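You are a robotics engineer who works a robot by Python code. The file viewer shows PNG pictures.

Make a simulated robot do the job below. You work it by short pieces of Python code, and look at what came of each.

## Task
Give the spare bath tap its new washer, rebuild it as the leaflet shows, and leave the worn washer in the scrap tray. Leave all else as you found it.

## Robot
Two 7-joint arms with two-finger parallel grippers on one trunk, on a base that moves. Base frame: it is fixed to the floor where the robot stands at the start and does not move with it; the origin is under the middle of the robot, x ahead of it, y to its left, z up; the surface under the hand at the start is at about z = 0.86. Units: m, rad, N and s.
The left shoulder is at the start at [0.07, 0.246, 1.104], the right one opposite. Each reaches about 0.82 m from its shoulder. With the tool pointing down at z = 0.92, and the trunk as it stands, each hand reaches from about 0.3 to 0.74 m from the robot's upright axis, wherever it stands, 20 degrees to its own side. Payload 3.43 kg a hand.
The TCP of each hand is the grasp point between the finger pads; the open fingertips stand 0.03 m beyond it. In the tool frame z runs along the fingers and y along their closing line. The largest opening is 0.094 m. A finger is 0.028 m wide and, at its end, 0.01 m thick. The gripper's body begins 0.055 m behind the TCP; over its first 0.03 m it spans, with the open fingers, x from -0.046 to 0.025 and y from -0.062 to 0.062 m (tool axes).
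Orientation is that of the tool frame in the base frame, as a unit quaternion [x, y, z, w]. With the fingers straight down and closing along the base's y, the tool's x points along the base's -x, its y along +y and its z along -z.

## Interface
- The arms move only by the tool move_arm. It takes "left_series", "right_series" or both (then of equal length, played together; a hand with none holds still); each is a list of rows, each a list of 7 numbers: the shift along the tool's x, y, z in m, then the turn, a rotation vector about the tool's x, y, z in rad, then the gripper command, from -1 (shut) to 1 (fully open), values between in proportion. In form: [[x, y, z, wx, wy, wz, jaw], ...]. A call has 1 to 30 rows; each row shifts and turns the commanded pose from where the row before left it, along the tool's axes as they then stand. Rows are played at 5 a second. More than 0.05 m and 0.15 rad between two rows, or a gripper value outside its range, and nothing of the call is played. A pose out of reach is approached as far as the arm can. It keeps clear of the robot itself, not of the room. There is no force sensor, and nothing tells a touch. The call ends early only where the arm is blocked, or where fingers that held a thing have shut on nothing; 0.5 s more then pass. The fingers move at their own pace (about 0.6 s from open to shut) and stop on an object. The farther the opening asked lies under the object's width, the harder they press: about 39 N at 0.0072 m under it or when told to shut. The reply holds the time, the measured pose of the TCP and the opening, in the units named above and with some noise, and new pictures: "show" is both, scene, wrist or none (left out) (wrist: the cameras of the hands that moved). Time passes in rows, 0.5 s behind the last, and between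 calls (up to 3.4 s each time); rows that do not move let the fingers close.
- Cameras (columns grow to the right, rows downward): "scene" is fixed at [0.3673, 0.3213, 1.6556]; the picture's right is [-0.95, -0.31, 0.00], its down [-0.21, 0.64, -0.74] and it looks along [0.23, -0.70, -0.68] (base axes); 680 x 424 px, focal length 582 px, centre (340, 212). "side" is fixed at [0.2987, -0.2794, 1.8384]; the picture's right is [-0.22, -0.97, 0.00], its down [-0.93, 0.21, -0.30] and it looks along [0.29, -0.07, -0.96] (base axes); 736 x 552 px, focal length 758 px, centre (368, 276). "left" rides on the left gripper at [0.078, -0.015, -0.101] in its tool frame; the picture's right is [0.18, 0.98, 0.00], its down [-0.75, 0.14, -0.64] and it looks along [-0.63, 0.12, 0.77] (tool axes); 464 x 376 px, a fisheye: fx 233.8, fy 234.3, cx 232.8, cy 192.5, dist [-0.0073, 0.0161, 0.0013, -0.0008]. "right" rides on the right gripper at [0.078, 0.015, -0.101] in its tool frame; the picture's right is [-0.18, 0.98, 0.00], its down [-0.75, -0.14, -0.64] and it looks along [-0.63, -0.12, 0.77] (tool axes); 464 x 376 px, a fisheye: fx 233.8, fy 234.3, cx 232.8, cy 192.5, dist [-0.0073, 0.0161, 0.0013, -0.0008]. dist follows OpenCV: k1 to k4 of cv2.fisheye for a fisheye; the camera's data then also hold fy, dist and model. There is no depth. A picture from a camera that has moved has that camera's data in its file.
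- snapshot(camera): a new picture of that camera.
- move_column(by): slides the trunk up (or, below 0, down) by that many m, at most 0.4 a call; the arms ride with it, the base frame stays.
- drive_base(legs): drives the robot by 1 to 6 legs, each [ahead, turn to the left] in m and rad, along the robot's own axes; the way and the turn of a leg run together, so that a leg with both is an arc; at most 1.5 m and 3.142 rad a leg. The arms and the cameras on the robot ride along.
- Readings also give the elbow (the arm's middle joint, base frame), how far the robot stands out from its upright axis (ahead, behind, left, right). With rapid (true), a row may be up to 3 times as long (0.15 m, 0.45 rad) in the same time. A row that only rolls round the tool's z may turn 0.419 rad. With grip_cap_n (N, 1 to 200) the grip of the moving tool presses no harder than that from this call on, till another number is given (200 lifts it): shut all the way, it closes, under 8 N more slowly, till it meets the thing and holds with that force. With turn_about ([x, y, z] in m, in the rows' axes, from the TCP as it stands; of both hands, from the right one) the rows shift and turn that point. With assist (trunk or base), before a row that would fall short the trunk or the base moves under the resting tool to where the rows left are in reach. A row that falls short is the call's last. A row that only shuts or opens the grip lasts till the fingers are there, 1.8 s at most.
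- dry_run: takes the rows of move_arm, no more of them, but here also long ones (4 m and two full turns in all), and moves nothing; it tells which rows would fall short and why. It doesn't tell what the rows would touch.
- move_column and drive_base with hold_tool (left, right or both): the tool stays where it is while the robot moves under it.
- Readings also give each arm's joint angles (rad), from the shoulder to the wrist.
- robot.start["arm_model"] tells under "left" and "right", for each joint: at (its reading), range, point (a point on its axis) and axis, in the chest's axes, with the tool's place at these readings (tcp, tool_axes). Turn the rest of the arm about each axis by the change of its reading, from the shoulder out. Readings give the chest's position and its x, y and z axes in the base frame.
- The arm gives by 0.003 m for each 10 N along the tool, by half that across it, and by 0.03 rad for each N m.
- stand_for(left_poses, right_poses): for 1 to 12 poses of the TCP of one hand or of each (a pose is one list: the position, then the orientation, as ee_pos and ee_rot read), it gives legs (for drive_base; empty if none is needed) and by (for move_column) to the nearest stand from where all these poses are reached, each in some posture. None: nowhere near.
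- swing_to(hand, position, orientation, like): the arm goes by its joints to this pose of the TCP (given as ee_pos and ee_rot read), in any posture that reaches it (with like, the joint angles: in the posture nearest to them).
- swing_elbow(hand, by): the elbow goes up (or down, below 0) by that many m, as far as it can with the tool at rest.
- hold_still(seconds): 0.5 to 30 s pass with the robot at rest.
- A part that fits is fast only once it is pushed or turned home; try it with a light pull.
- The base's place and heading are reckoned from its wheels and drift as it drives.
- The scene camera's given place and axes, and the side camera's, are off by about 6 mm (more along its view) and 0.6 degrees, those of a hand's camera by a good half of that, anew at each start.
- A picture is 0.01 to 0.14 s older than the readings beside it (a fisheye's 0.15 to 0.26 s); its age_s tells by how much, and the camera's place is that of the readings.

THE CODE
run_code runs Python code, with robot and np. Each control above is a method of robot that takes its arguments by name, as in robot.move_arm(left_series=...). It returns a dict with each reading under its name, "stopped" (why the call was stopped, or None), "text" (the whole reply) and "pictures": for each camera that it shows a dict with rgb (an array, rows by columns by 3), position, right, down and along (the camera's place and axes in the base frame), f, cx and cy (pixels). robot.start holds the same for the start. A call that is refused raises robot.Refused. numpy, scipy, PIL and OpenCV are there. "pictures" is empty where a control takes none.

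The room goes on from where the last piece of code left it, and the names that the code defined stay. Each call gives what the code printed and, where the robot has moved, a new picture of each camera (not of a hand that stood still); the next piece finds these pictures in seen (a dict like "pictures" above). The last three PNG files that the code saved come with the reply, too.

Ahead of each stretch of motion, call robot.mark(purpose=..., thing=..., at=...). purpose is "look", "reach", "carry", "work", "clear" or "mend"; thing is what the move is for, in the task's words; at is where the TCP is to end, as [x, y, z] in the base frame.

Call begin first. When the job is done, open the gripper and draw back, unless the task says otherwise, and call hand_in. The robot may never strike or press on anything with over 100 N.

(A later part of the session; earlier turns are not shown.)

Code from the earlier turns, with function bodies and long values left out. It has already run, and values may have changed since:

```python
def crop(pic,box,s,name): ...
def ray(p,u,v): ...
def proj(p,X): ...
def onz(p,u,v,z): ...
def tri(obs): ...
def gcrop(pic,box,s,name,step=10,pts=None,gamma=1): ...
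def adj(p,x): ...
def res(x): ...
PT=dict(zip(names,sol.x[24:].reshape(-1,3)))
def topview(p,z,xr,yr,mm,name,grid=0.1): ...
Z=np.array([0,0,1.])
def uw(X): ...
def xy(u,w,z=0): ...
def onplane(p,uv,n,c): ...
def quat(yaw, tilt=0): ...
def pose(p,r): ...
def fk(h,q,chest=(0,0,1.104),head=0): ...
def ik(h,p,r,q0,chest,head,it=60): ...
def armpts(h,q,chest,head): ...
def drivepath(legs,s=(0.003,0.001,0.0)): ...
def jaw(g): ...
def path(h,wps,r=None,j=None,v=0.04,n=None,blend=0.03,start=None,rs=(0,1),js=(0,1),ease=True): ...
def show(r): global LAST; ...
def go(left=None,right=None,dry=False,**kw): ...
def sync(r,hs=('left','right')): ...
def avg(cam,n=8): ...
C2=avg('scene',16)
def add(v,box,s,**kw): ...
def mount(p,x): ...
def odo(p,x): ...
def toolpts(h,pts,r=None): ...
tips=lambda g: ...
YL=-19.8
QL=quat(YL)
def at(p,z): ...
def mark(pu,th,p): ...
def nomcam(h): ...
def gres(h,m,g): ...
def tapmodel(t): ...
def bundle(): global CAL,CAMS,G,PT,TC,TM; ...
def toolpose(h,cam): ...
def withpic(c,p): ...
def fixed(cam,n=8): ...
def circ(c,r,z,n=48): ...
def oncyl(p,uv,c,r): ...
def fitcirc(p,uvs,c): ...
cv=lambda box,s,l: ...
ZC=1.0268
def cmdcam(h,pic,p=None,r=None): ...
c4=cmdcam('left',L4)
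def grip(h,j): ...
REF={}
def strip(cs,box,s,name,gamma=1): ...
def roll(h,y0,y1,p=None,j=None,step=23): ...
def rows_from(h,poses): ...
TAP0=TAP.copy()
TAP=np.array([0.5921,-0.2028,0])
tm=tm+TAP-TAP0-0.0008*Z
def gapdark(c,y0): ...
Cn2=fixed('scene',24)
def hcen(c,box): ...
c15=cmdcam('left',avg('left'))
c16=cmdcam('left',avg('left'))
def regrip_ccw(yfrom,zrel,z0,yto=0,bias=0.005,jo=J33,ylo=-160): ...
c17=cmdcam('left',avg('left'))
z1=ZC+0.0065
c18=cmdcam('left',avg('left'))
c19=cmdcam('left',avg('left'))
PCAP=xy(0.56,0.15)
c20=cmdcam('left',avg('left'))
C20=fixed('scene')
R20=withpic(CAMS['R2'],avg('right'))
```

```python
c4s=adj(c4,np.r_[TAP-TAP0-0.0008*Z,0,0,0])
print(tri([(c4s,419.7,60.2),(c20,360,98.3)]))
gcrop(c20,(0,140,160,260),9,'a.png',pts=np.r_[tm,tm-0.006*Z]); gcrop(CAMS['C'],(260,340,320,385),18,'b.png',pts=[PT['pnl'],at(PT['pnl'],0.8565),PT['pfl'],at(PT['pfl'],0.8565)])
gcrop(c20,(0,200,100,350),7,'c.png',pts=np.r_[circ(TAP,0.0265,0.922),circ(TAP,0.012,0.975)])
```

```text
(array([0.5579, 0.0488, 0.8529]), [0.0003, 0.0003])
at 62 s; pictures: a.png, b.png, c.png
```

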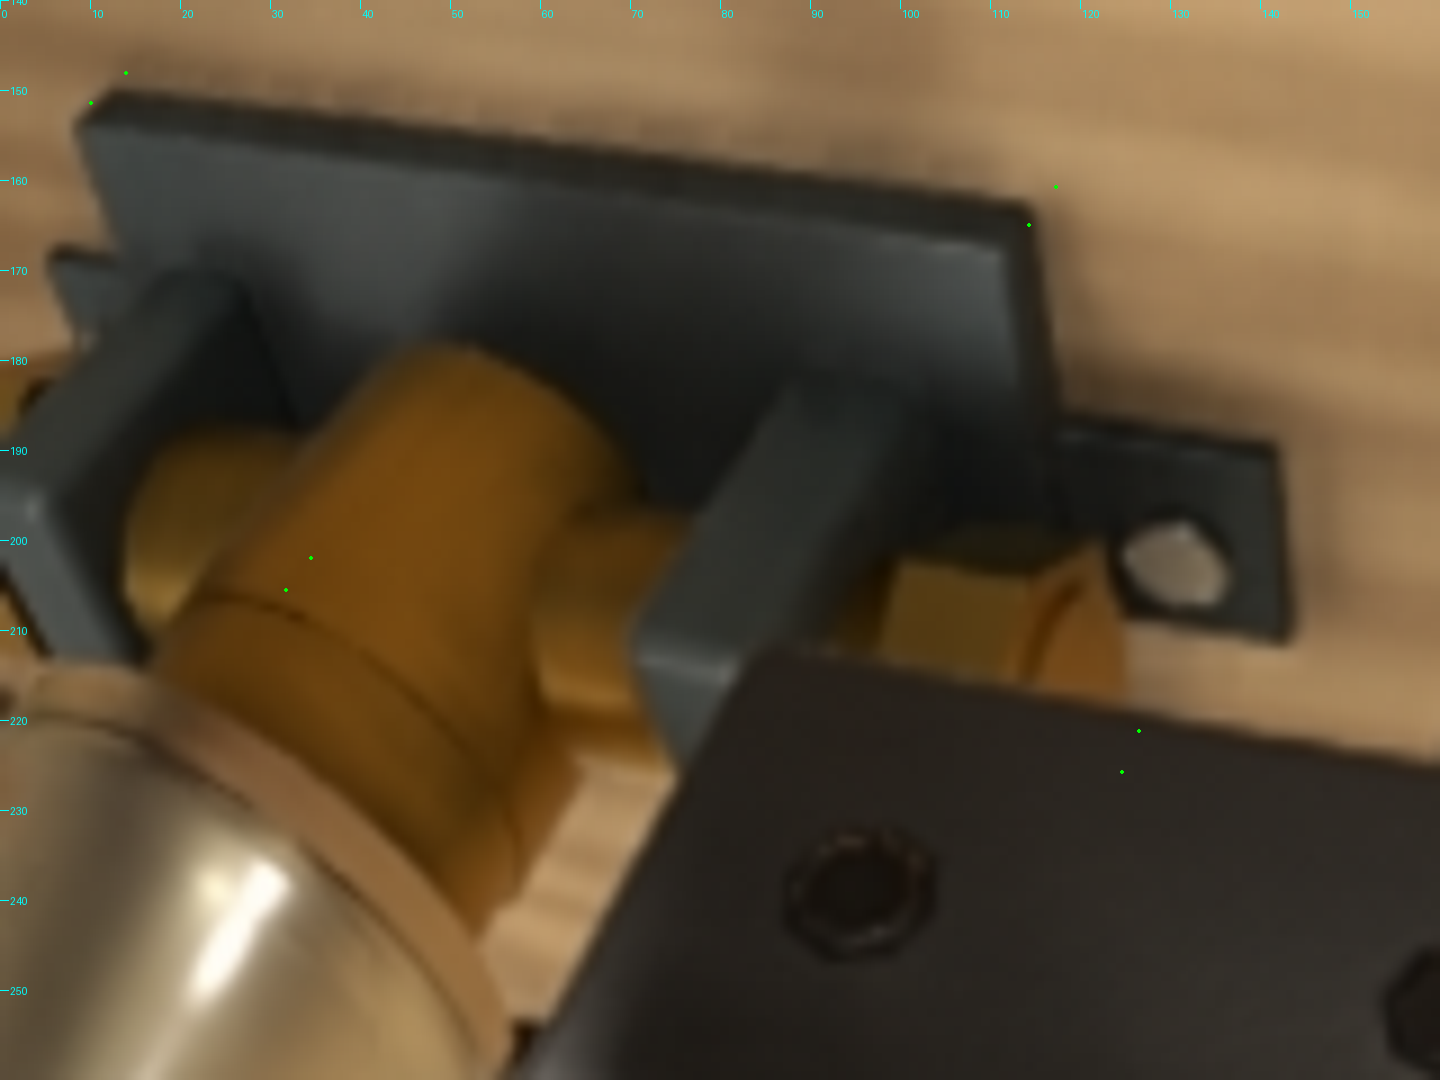

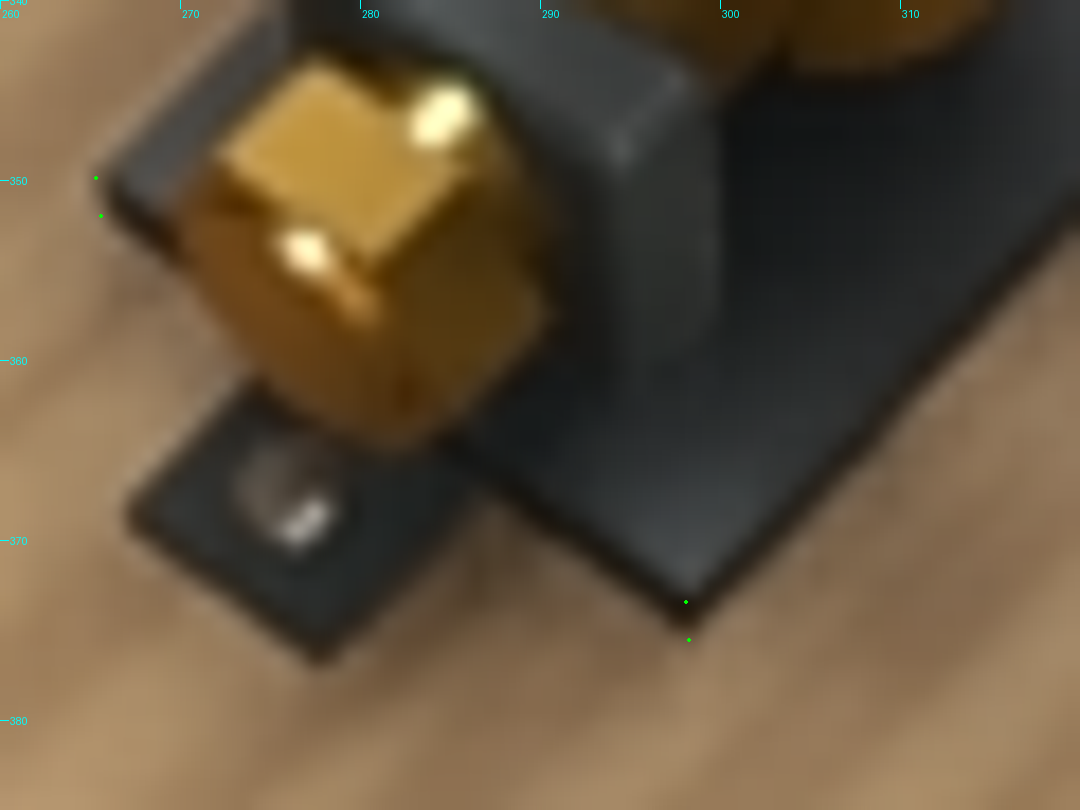

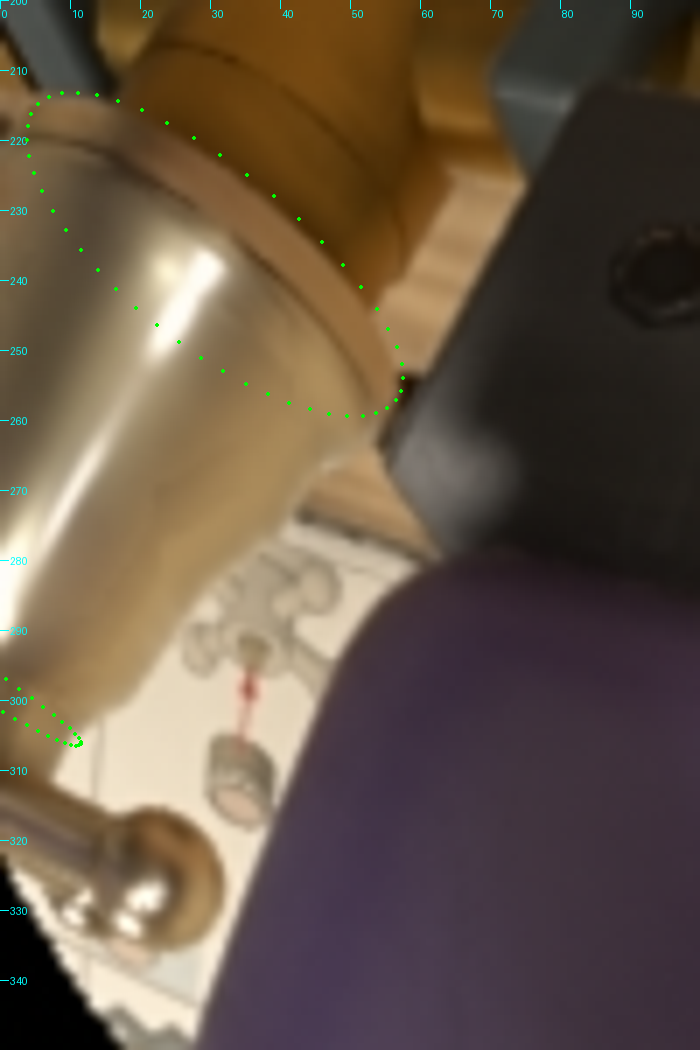

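```python
mark('carry','cap of the spare bath tap',at(PCAP,0.886))
r=go(path('left',[at(PCAP,0.886)],v=0.006))
c21=cmdcam('left',avg('left'))
gcrop(c21,(160,90,320,200),7,'a.png'); gcrop(c21,(0,140,160,260),7,'b.png',pts=np.r_[tm,tm-0.006*Z])
```

```text
t 63.5 stopped None base [0.1596, -0.2745, 0.076] chest [0.1533, -0.2763, 1.2354]
left [ 0.5778 -0.0421  0.89  ] err mm [-0.4  0.4  4. ] rot [ 0.  0. -0.] gap 0.0208 q [2.058, 0.522, 0.49, 1.934, -1.136, -0.805, 0.855] elb [0.4353, 0.1247, 1.3306]
right [ 0.534  -0.4065  1.1904] err mm [-1.7 -0.4  2.1] rot [ 0.    -0.002 -0.001] gap 0.0943 q [2.794, 0.716, 0.761, 2.178, -0.325, -1.559, 1.229] elb [0.3535, -0.6829, 1.4463]
at 64 s; pictures: scene, left, side, a.png, b.png
```

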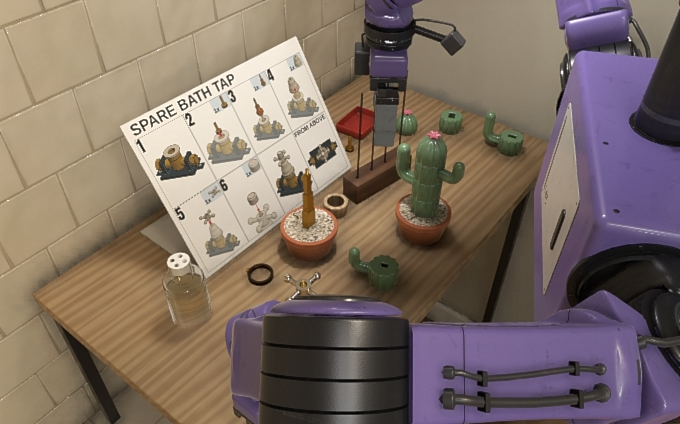

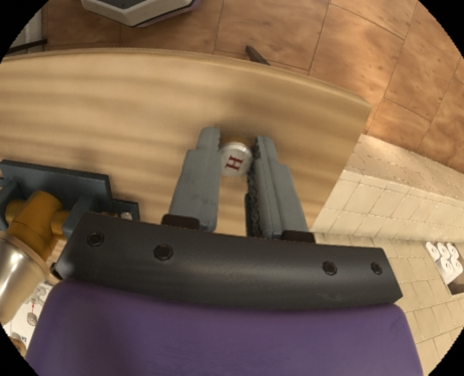

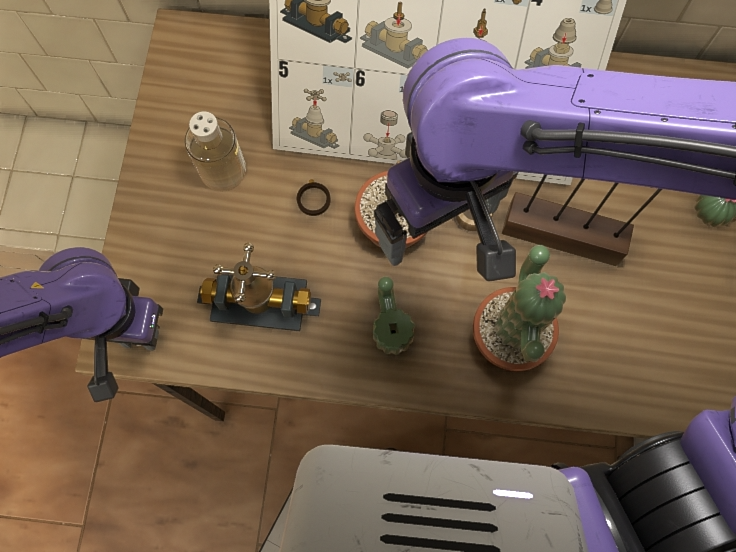

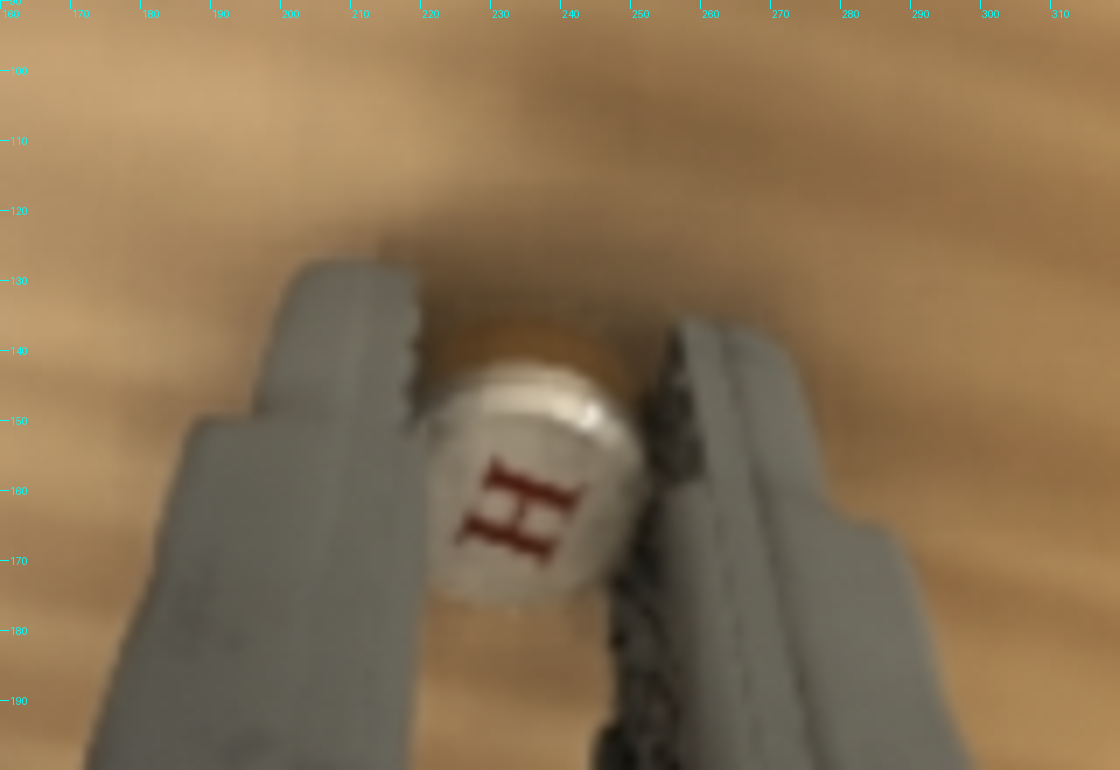

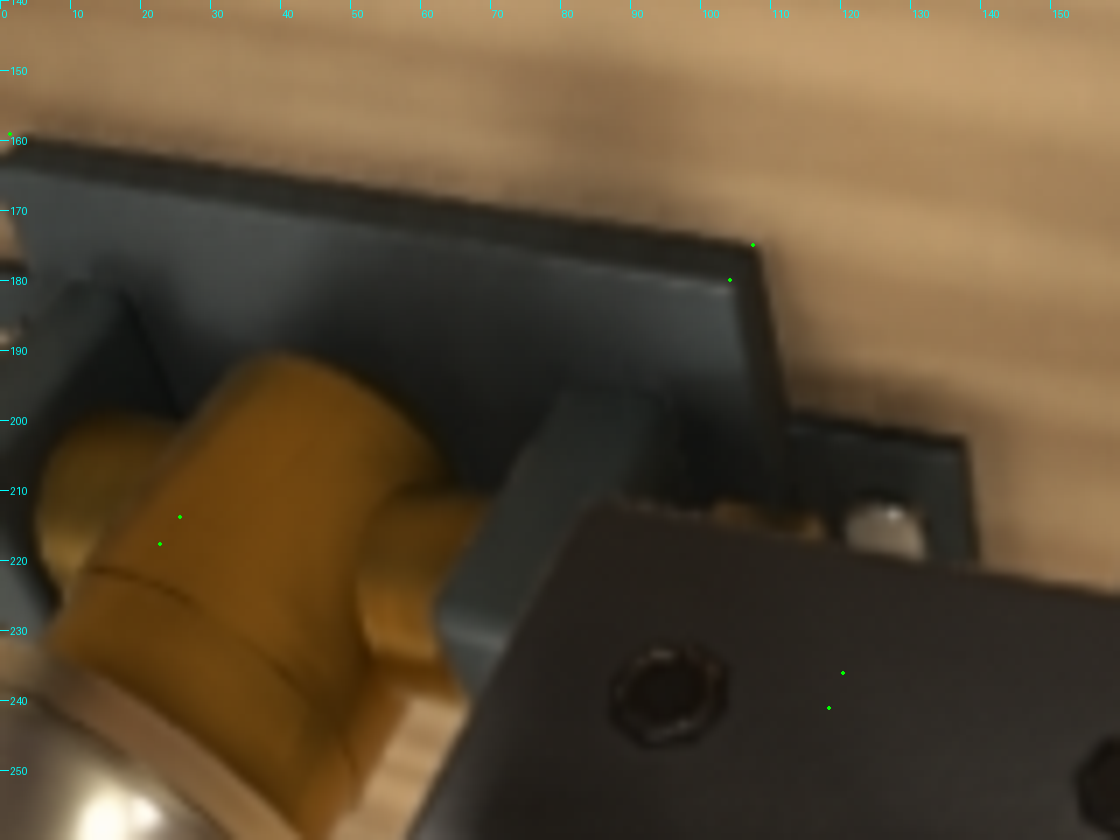

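```python
ZT=0.8575; ZH=1.007
mark('clear','cap of the spare bath tap',at(PCAP,0.8885))
r=go([[at(PCAP,0.8885),QL,-1],[at(PCAP,0.8885),QL,jaw(0.036)]])
REF['cap_tab']=cmdcam('left',avg('left'))
mark('reach','handle of the spare bath tap',at(TAP,ZH))
r=go(path('left',[at(PCAP,1.05),at(TAP,1.055),at(TAP,ZH)],QL,1,blend=0.035,v=0.035,js=(0.1,0.6)))
c22=cmdcam('left',avg('left'))
gcrop(c22,(140,30,330,210),7,'a.png',pts=tm)
```

```text
t 64.4 stopped stopped in row 2 (left hand): the arm was blocked; the commanded pose is now the measured one base [0.1596, -0.2745, 0.075] chest [0.1546, -0.2751, 1.2359]
left [ 0.5782 -0.042   0.8897] err mm [0.  0.5 1.2] rot [ 0.     0.002 -0.   ] gap 0.0327 q [2.063, 0.52, 0.489, 1.939, -1.134, -0.805, 0.857] elb [0.4385, 0.1257, 1.3329]
right [ 0.5368 -0.4062  1.1893] err mm [ 1.1 -0.1  1. ] rot [ 0.002  0.    -0.001] gap 0.0943 q [2.794, 0.716, 0.761, 2.178, -0.323, -1.56, 1.229] elb [0.3535, -0.6829, 1.4463]
time: 64.4
left_ee_pos: [0.5782, -0.042, 0.8897]
left_ee_rot: [0.172, 0.985, 0.0, -0.001]
left_finger_gap: 0.0327
left_joint angles: [2.063, 0.52, 0.489, 1.939, -1.134, -0.805, 0.857]
left_elbow: [0.4385, 0.1257, 1.3329]
right_ee_pos: [0.5368, -0.4062, 1.1893]
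right_ee_rot: [-0.142, 0.99, 0.001, 0.0]
right_finger_gap: 0.0943
right_joint angles: [2.794, 0.716, 0.761, 2.178, -0.323, -1.56, 1.229]
right_elbow: [0.3535, -0.6829, 1.4463]
left joints allow a turn about the tool's z of: [4.014, -3.665]
trunk travel left (down, up): [-0.815, 0.025]
robot x, y, heading: [0.1596, -0.2745, 0.075]
stands out: [0.495, 0.272, 0.454, 0.498]
chest position: [0.1546, -0.2751, 1.2359]
chest axes: [[0.9971, 0.0756, -0.0001], [-0.0756, 0.9971, 0.0], [0.0001, 0.0, 1.0]]
stopped in row 2 (left hand): the arm was blocked; the commanded pose is now the measured one
t 67.1 stopped None base [0.1596, -0.2745, 0.075] chest [0.1546, -0.2749, 1.2363]
left [ 0.5919 -0.2025  1.0087] err mm [-0.2  0.3  1.7] rot [ 0.003  0.004 -0.   ] gap 0.0937 q [2.238, 0.18, 0.773, 1.843, -0.661, -1.04, 1.014] elb [0.4426, 0.0227, 1.3959]
right [ 0.5366 -0.4061  1.1889] err mm [0.9 0.  0.6] rot [ 0.     0.    -0.001] gap 0.0943 q [2.793, 0.716, 0.759, 2.18, -0.326, -1.557, 1.229] elb [0.3535, -0.6829, 1.4463]
at 67 s; pictures: scene, left, side, a.png
```

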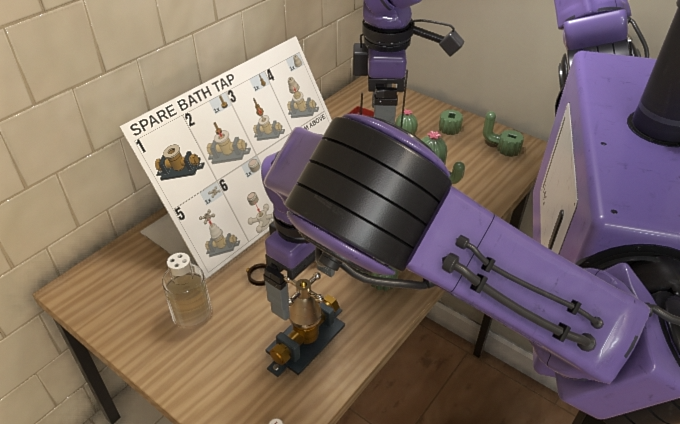

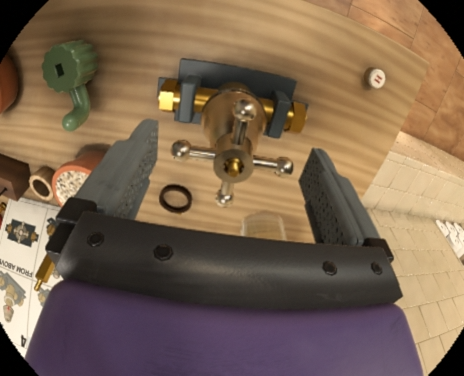

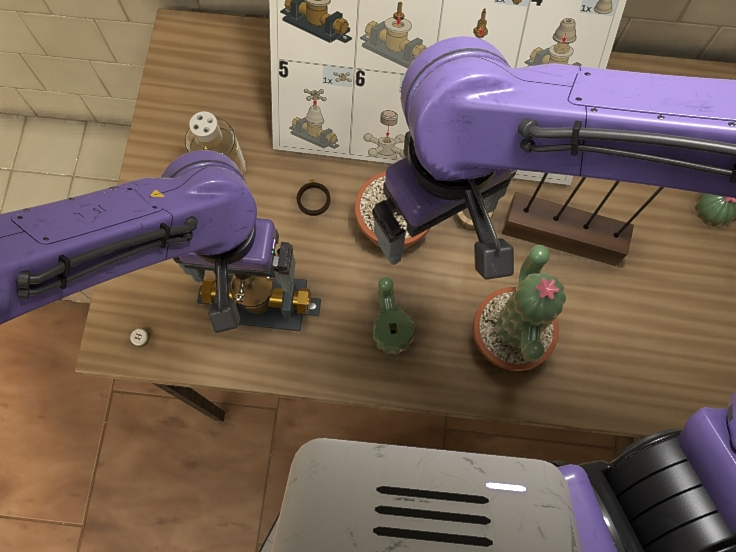

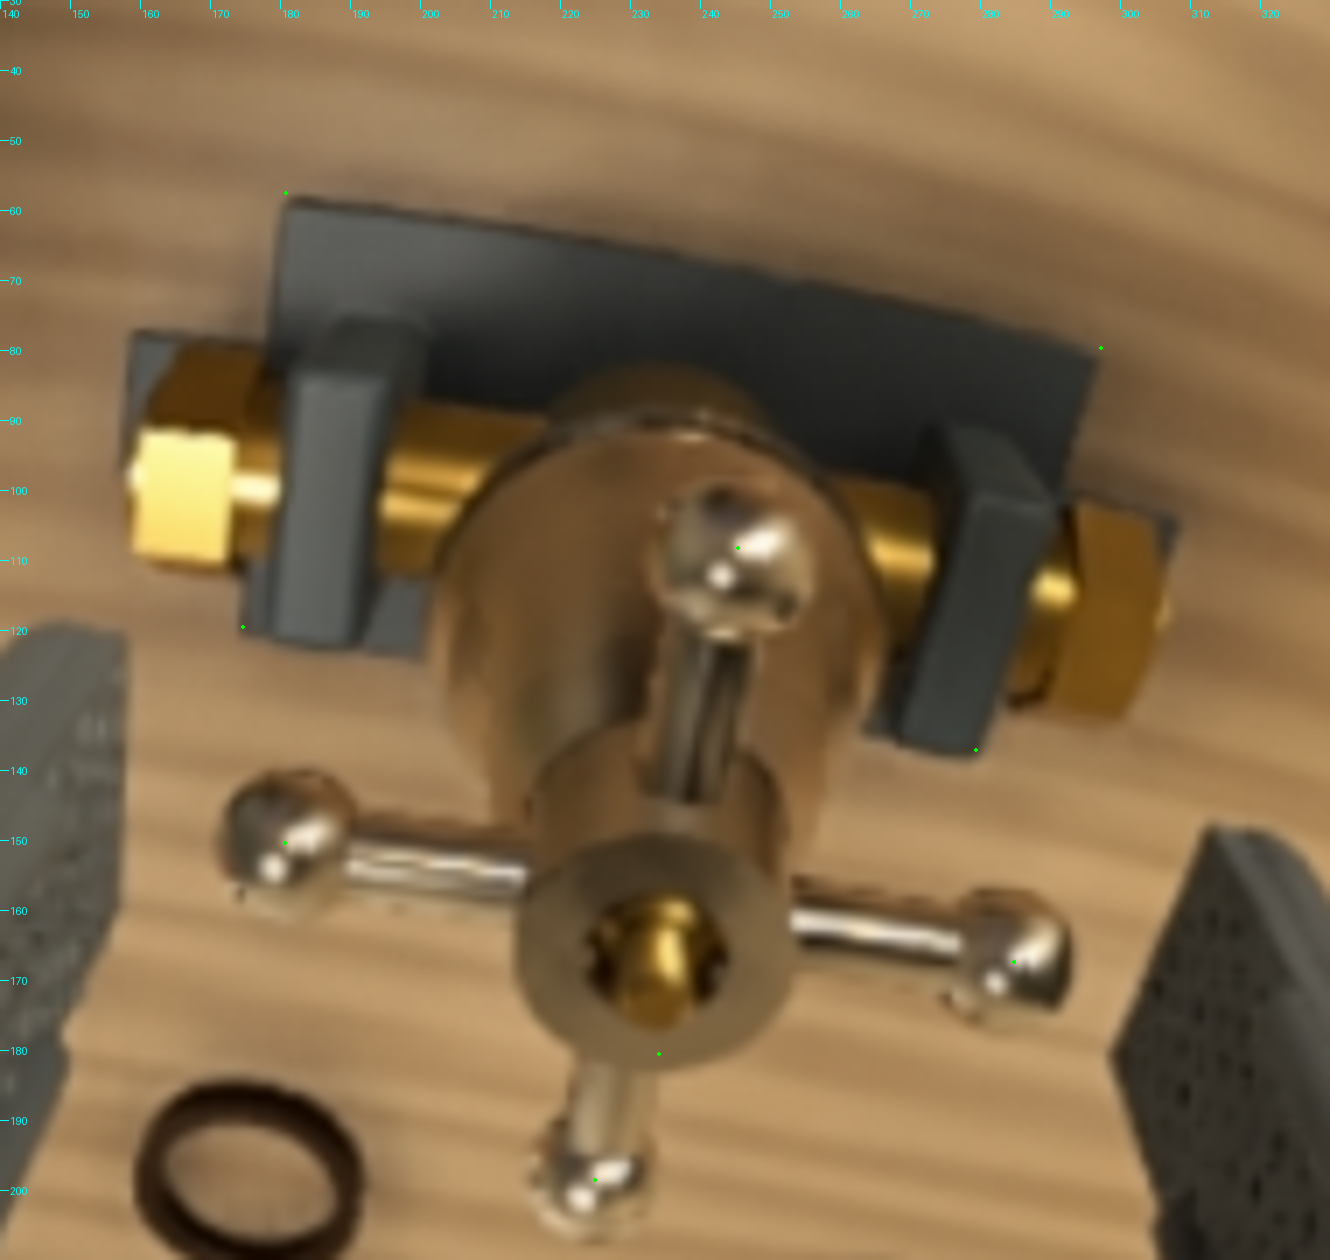

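```python
_go=go
def go(left=None,right=None,dry=False,ok=False,**kw):
    r=_go(left,right,dry,**kw)
    if not dry and r['stopped'] and not ok: raise RuntimeError('stopped')
    return r
mark('work','handle of the spare bath tap',at(TAP,ZH+0.008))
r=go(grip('left',-1),grip_cap_n=40)
REF['handle']=cmdcam('left',avg('left'))
r=go(path('left',[at(TAP,ZH+0.008)],n=3,ease=False))
c23=cmdcam('left',avg('left'))
gcrop(REF['handle'],(140,30,330,210),6,'a.png',pts=tm); gcrop(c23,(140,30,330,210),6,'b.png',pts=tm)
```

```text
t 68.0 stopped None base [0.1596, -0.2745, 0.075] chest [0.1546, -0.2751, 1.2363]
left [ 0.5923 -0.2028  1.0085] err mm [0.2 0.  1.5] rot [ 0.003  0.004 -0.   ] gap 0.0737 q [2.236, 0.178, 0.771, 1.841, -0.661, -1.04, 1.012] elb [0.442, 0.0246, 1.3989]
right [ 0.5367 -0.4064  1.189 ] err mm [ 1.  -0.3  0.7] rot [ 0.002  0.    -0.001] gap 0.0943 q [2.793, 0.716, 0.759, 2.178, -0.326, -1.557, 1.229] elb [0.3535, -0.6829, 1.4463]
t 69.1 stopped None base [0.1596, -0.2745, 0.075] chest [0.1547, -0.2752, 1.2363]
left [ 0.5922 -0.202   1.0158] err mm [0.1 0.8 0.8] rot [ 0.003  0.004 -0.   ] gap 0.0737 q [2.25, 0.183, 0.778, 1.841, -0.642, -1.056, 1.009] elb [0.4389, 0.0284, 1.4015]
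right [ 0.5369 -0.4064  1.1889] err mm [ 1.2 -0.3  0.6] rot [ 0.002  0.    -0.001] gap 0.0943 q [2.793, 0.716, 0.759, 2.178, -0.325, -1.557, 1.229] elb [0.3535, -0.6829, 1.4463]
at 69 s; pictures: scene, left, side, a.png, b.png
```

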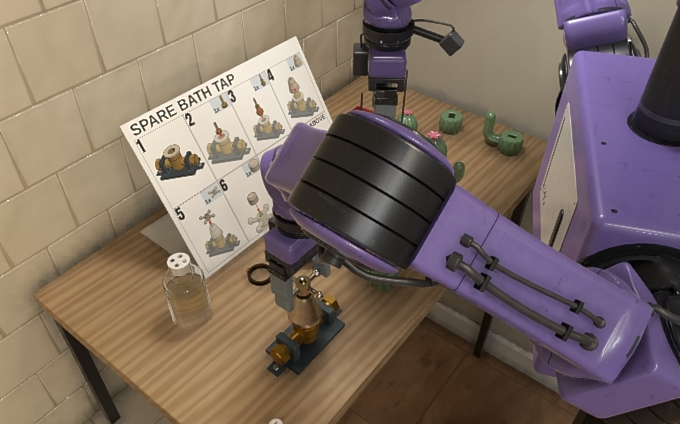

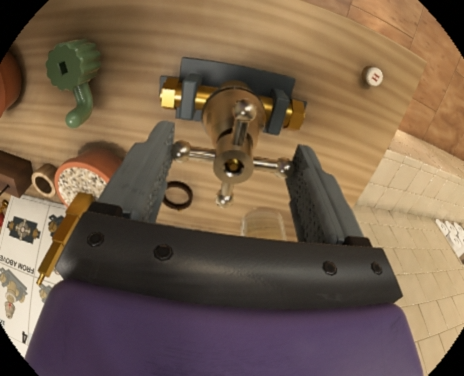

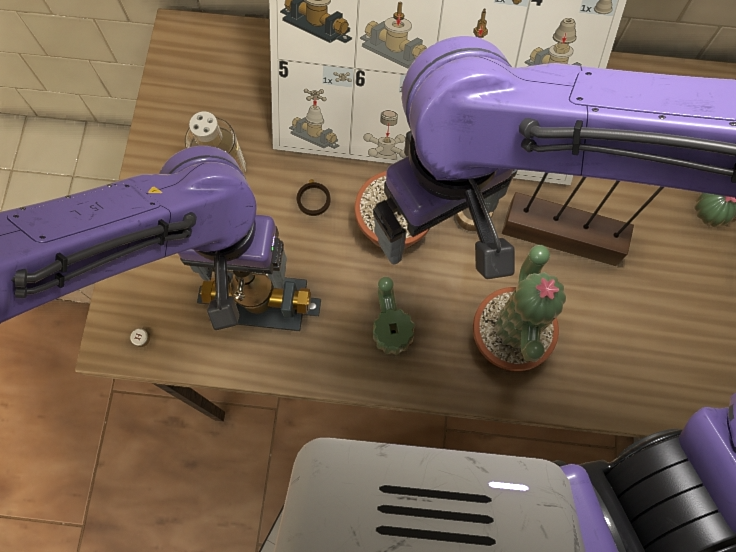

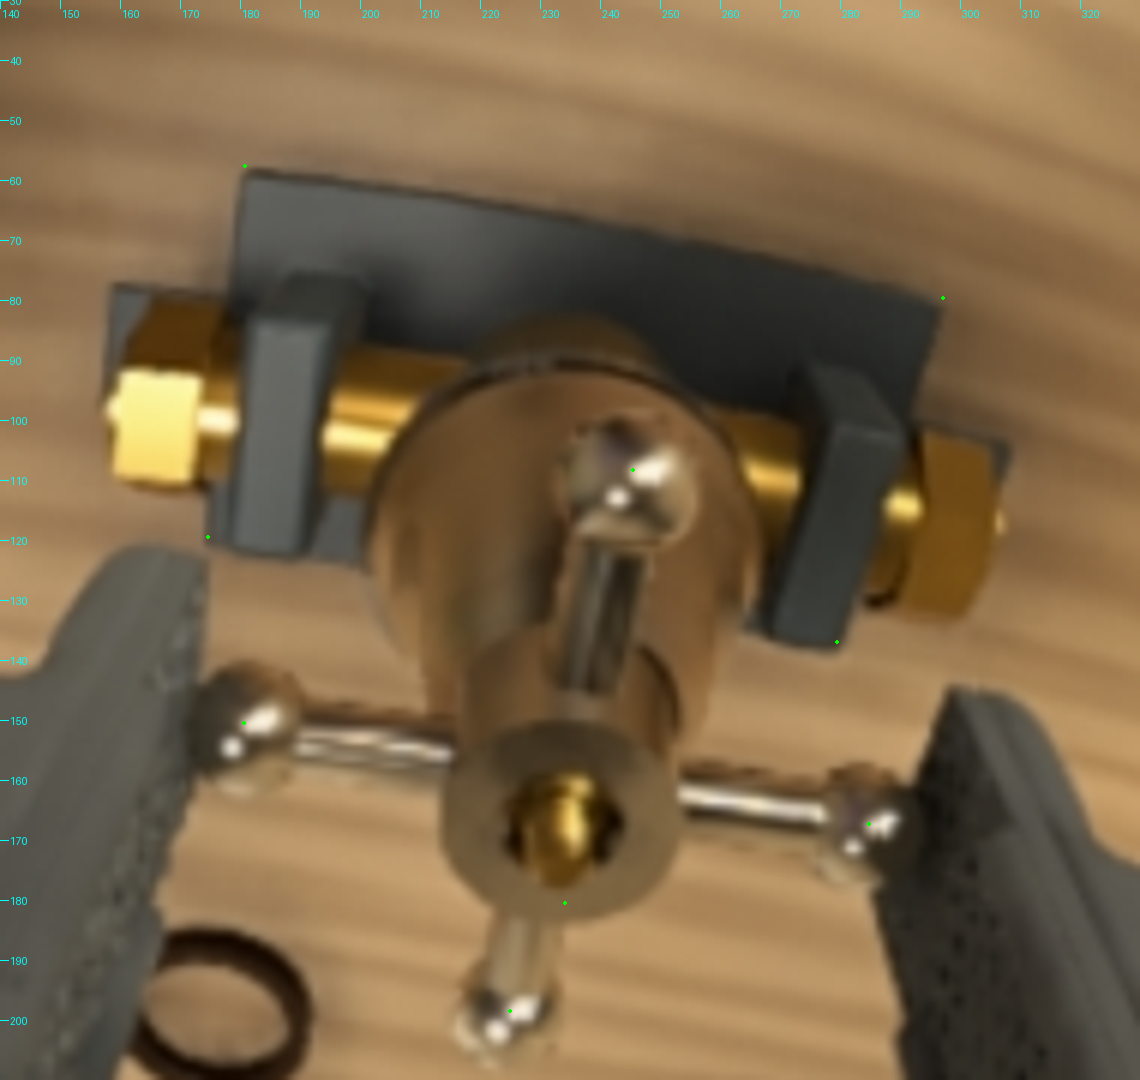

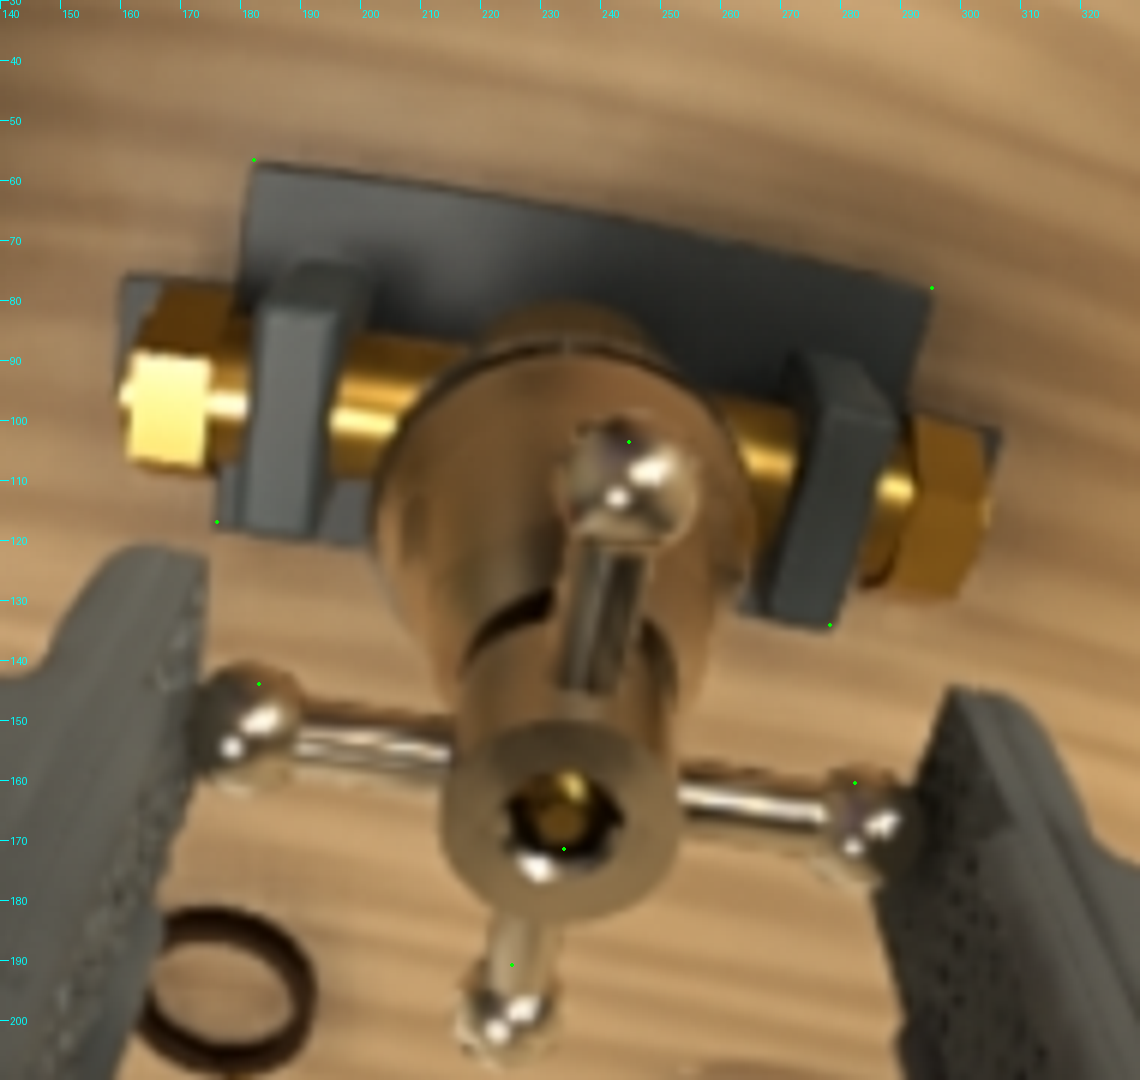

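```python
PHAN=xy(0.625,0.16)
mark('carry','handle of the spare bath tap',at(PHAN,0.8895))
p1=path('left',[at(TAP,1.04)],n=2,ease=False)
p2=path('left',[at(TAP,1.062),at(PHAN,1.05),at(PHAN,0.90)],blend=0.04,v=0.035,start=p1[-1])
p3=path('left',[at(PHAN,0.8895)],n=3,start=p2[-1],ease=False)
r=go(p1+p2+p3)
c24=cmdcam('left',avg('left'))
gcrop(c24,(140,80,330,220),6,'a.png'); gcrop(c24,(0,100,160,330),5,'b.png',pts=tm); gcrop(fixed('side'),(210,240,290,330),11,'c.png')
```

```text
t 72.4 stopped None base [0.1596, -0.2745, 0.075] chest [0.1551, -0.2757, 1.2346]
left [ 0.6438 -0.0537  0.8928] err mm [0.9 0.7 3.3] rot [ 0.002 -0.    -0.   ] gap 0.0737 q [1.96, 0.431, 0.583, 1.667, -0.927, -0.902, 0.696] elb [0.4546, 0.102, 1.3127]
right [ 0.5363 -0.4064  1.1892] err mm [ 0.6 -0.3  0.9] rot [ 0.     0.    -0.001] gap 0.0943 q [2.794, 0.716, 0.761, 2.178, -0.323, -1.56, 1.229] elb [0.3569, -0.6808, 1.4456]
at 72 s; pictures: scene, left, side, a.png, b.png, c.png
```

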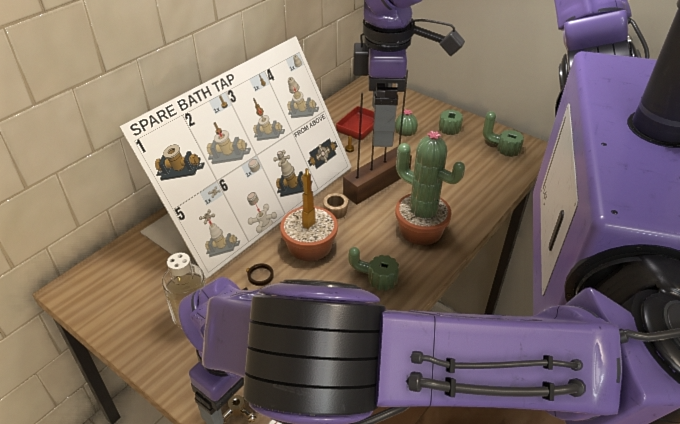

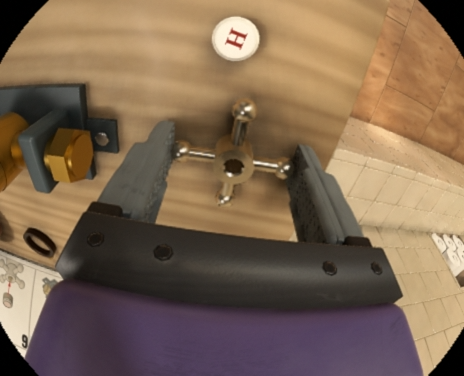

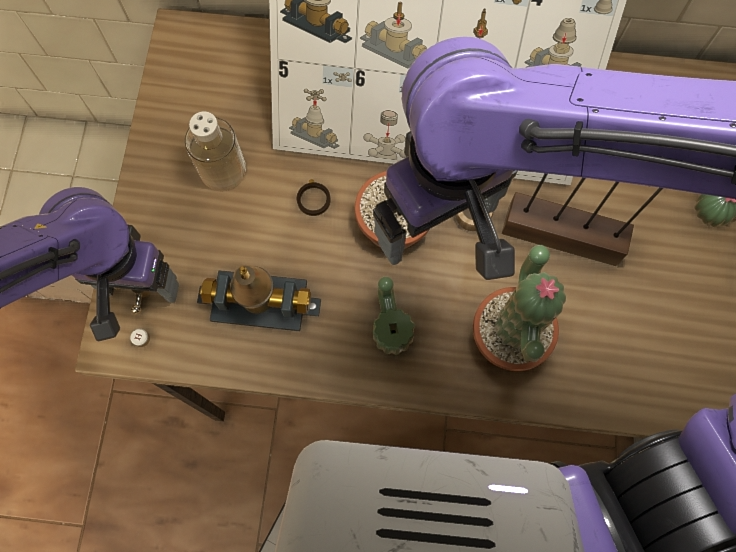

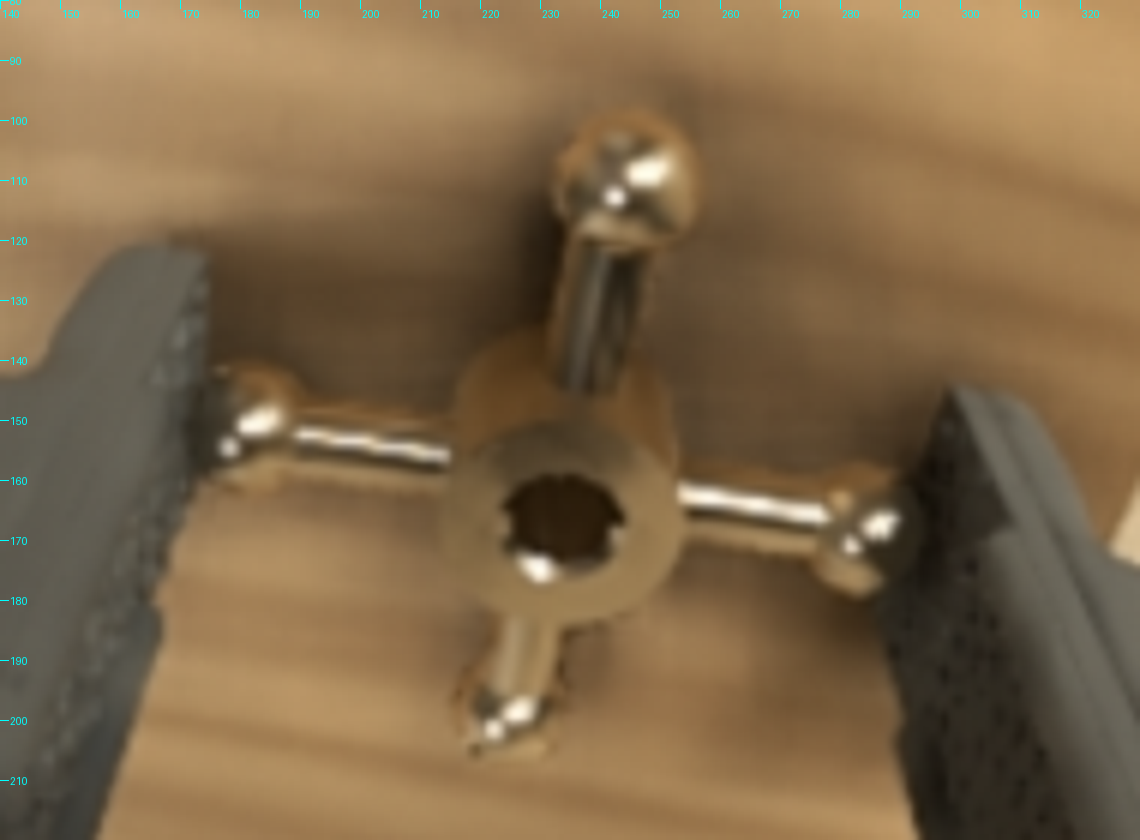

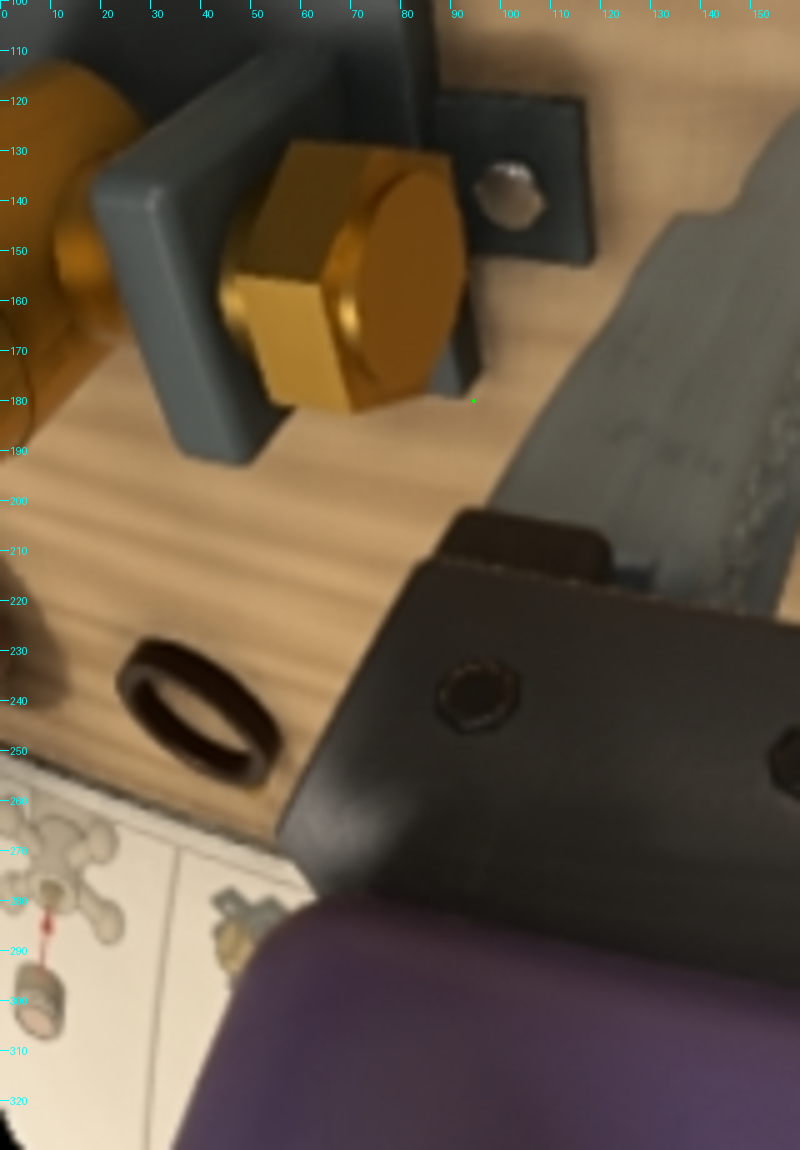

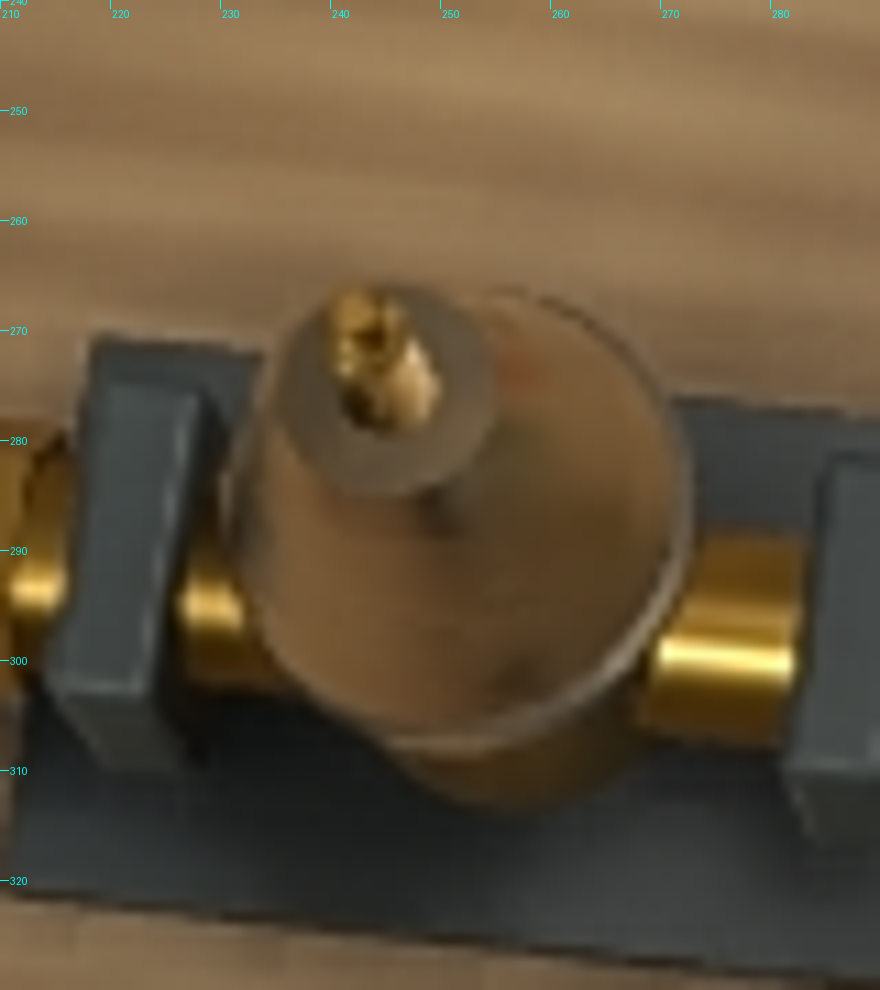

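```python
mark('clear','handle of the spare bath tap',at(PHAN,0.891))
r=go([[at(PHAN,0.891),QL,-1],[at(PHAN,0.891),QL,jaw(0.088)]])
REF['handle_tab']=cmdcam('left',avg('left'))
mark('reach','shroud of the spare bath tap',at(TAP,1.0))
r=go(path('left',[at(PHAN,1.045),at(TAP,1.055),at(TAP,1.005)],QL,jaw(0.066),blend=0.035,v=0.035,js=(0.3,0.7)))
c25=cmdcam('left',avg('left'))
gcrop(c25,(160,50,320,200),7,'a.png',pts=tm); gcrop(c21,(0,215,70,335),9,'b.png'); gcrop(fixed('scene'),(265,260,345,350),10,'c.png')
def tang(p,uv,c):
    o,d=ray(p,*uv); t=-((o[:2]-c[:2])@d[:2])/(d[:2]@d[:2]); X=o+t*d; return np.array([np.linalg.norm(X[:2]-c[:2]),X[2]])
for uv in [(56.5,256),(53,262),(45,268),(41,274),(30,283),(18,300),(11,304),(7,311)]: print(tang(c20,uv,TAP))
```

```text
t 73.1 stopped None base [0.1596, -0.2745, 0.075] chest [0.1558, -0.2765, 1.2338]
left [ 0.6447 -0.0541  0.8922] err mm [1.8 0.3 1.2] rot [ 0.  0. -0.] gap 0.0876 q [1.96, 0.431, 0.579, 1.67, -0.93, -0.897, 0.7] elb [0.4546, 0.102, 1.3127]
right [ 0.537  -0.4063  1.1889] err mm [ 1.3 -0.2  0.6] rot [ 0.002  0.    -0.001] gap 0.0943 q [2.794, 0.716, 0.761, 2.176, -0.321, -1.56, 1.229] elb [0.3569, -0.6808, 1.4456]
t 75.9 stopped None base [0.1596, -0.2745, 0.075] chest [0.1545, -0.2751, 1.2349]
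left [ 0.5938 -0.2032  1.0057] err mm [ 1.7 -0.4  0.7] rot [ 0.  0. -0.] gap 0.0649 q [2.229, 0.168, 0.766, 1.833, -0.667, -1.028, 1.009] elb [0.4463, 0.0208, 1.3964]
right [ 0.5365 -0.4062  1.1891] err mm [ 0.8 -0.1  0.8] rot [ 0.     0.    -0.001] gap 0.0943 q [2.793, 0.716, 0.759, 2.18, -0.326, -1.557, 1.229] elb [0.3562, -0.6826, 1.4452]
[0.026  0.9219]
[0.0256 0.9279]
[0.0221 0.9358]
[0.0214 0.9418]
[0.0169 0.9525]
[0.0143 0.9685]
[0.011  0.9737]
[0.0105 0.9796]
at 76 s; pictures: scene, left, side, a.png, b.png, c.png
```

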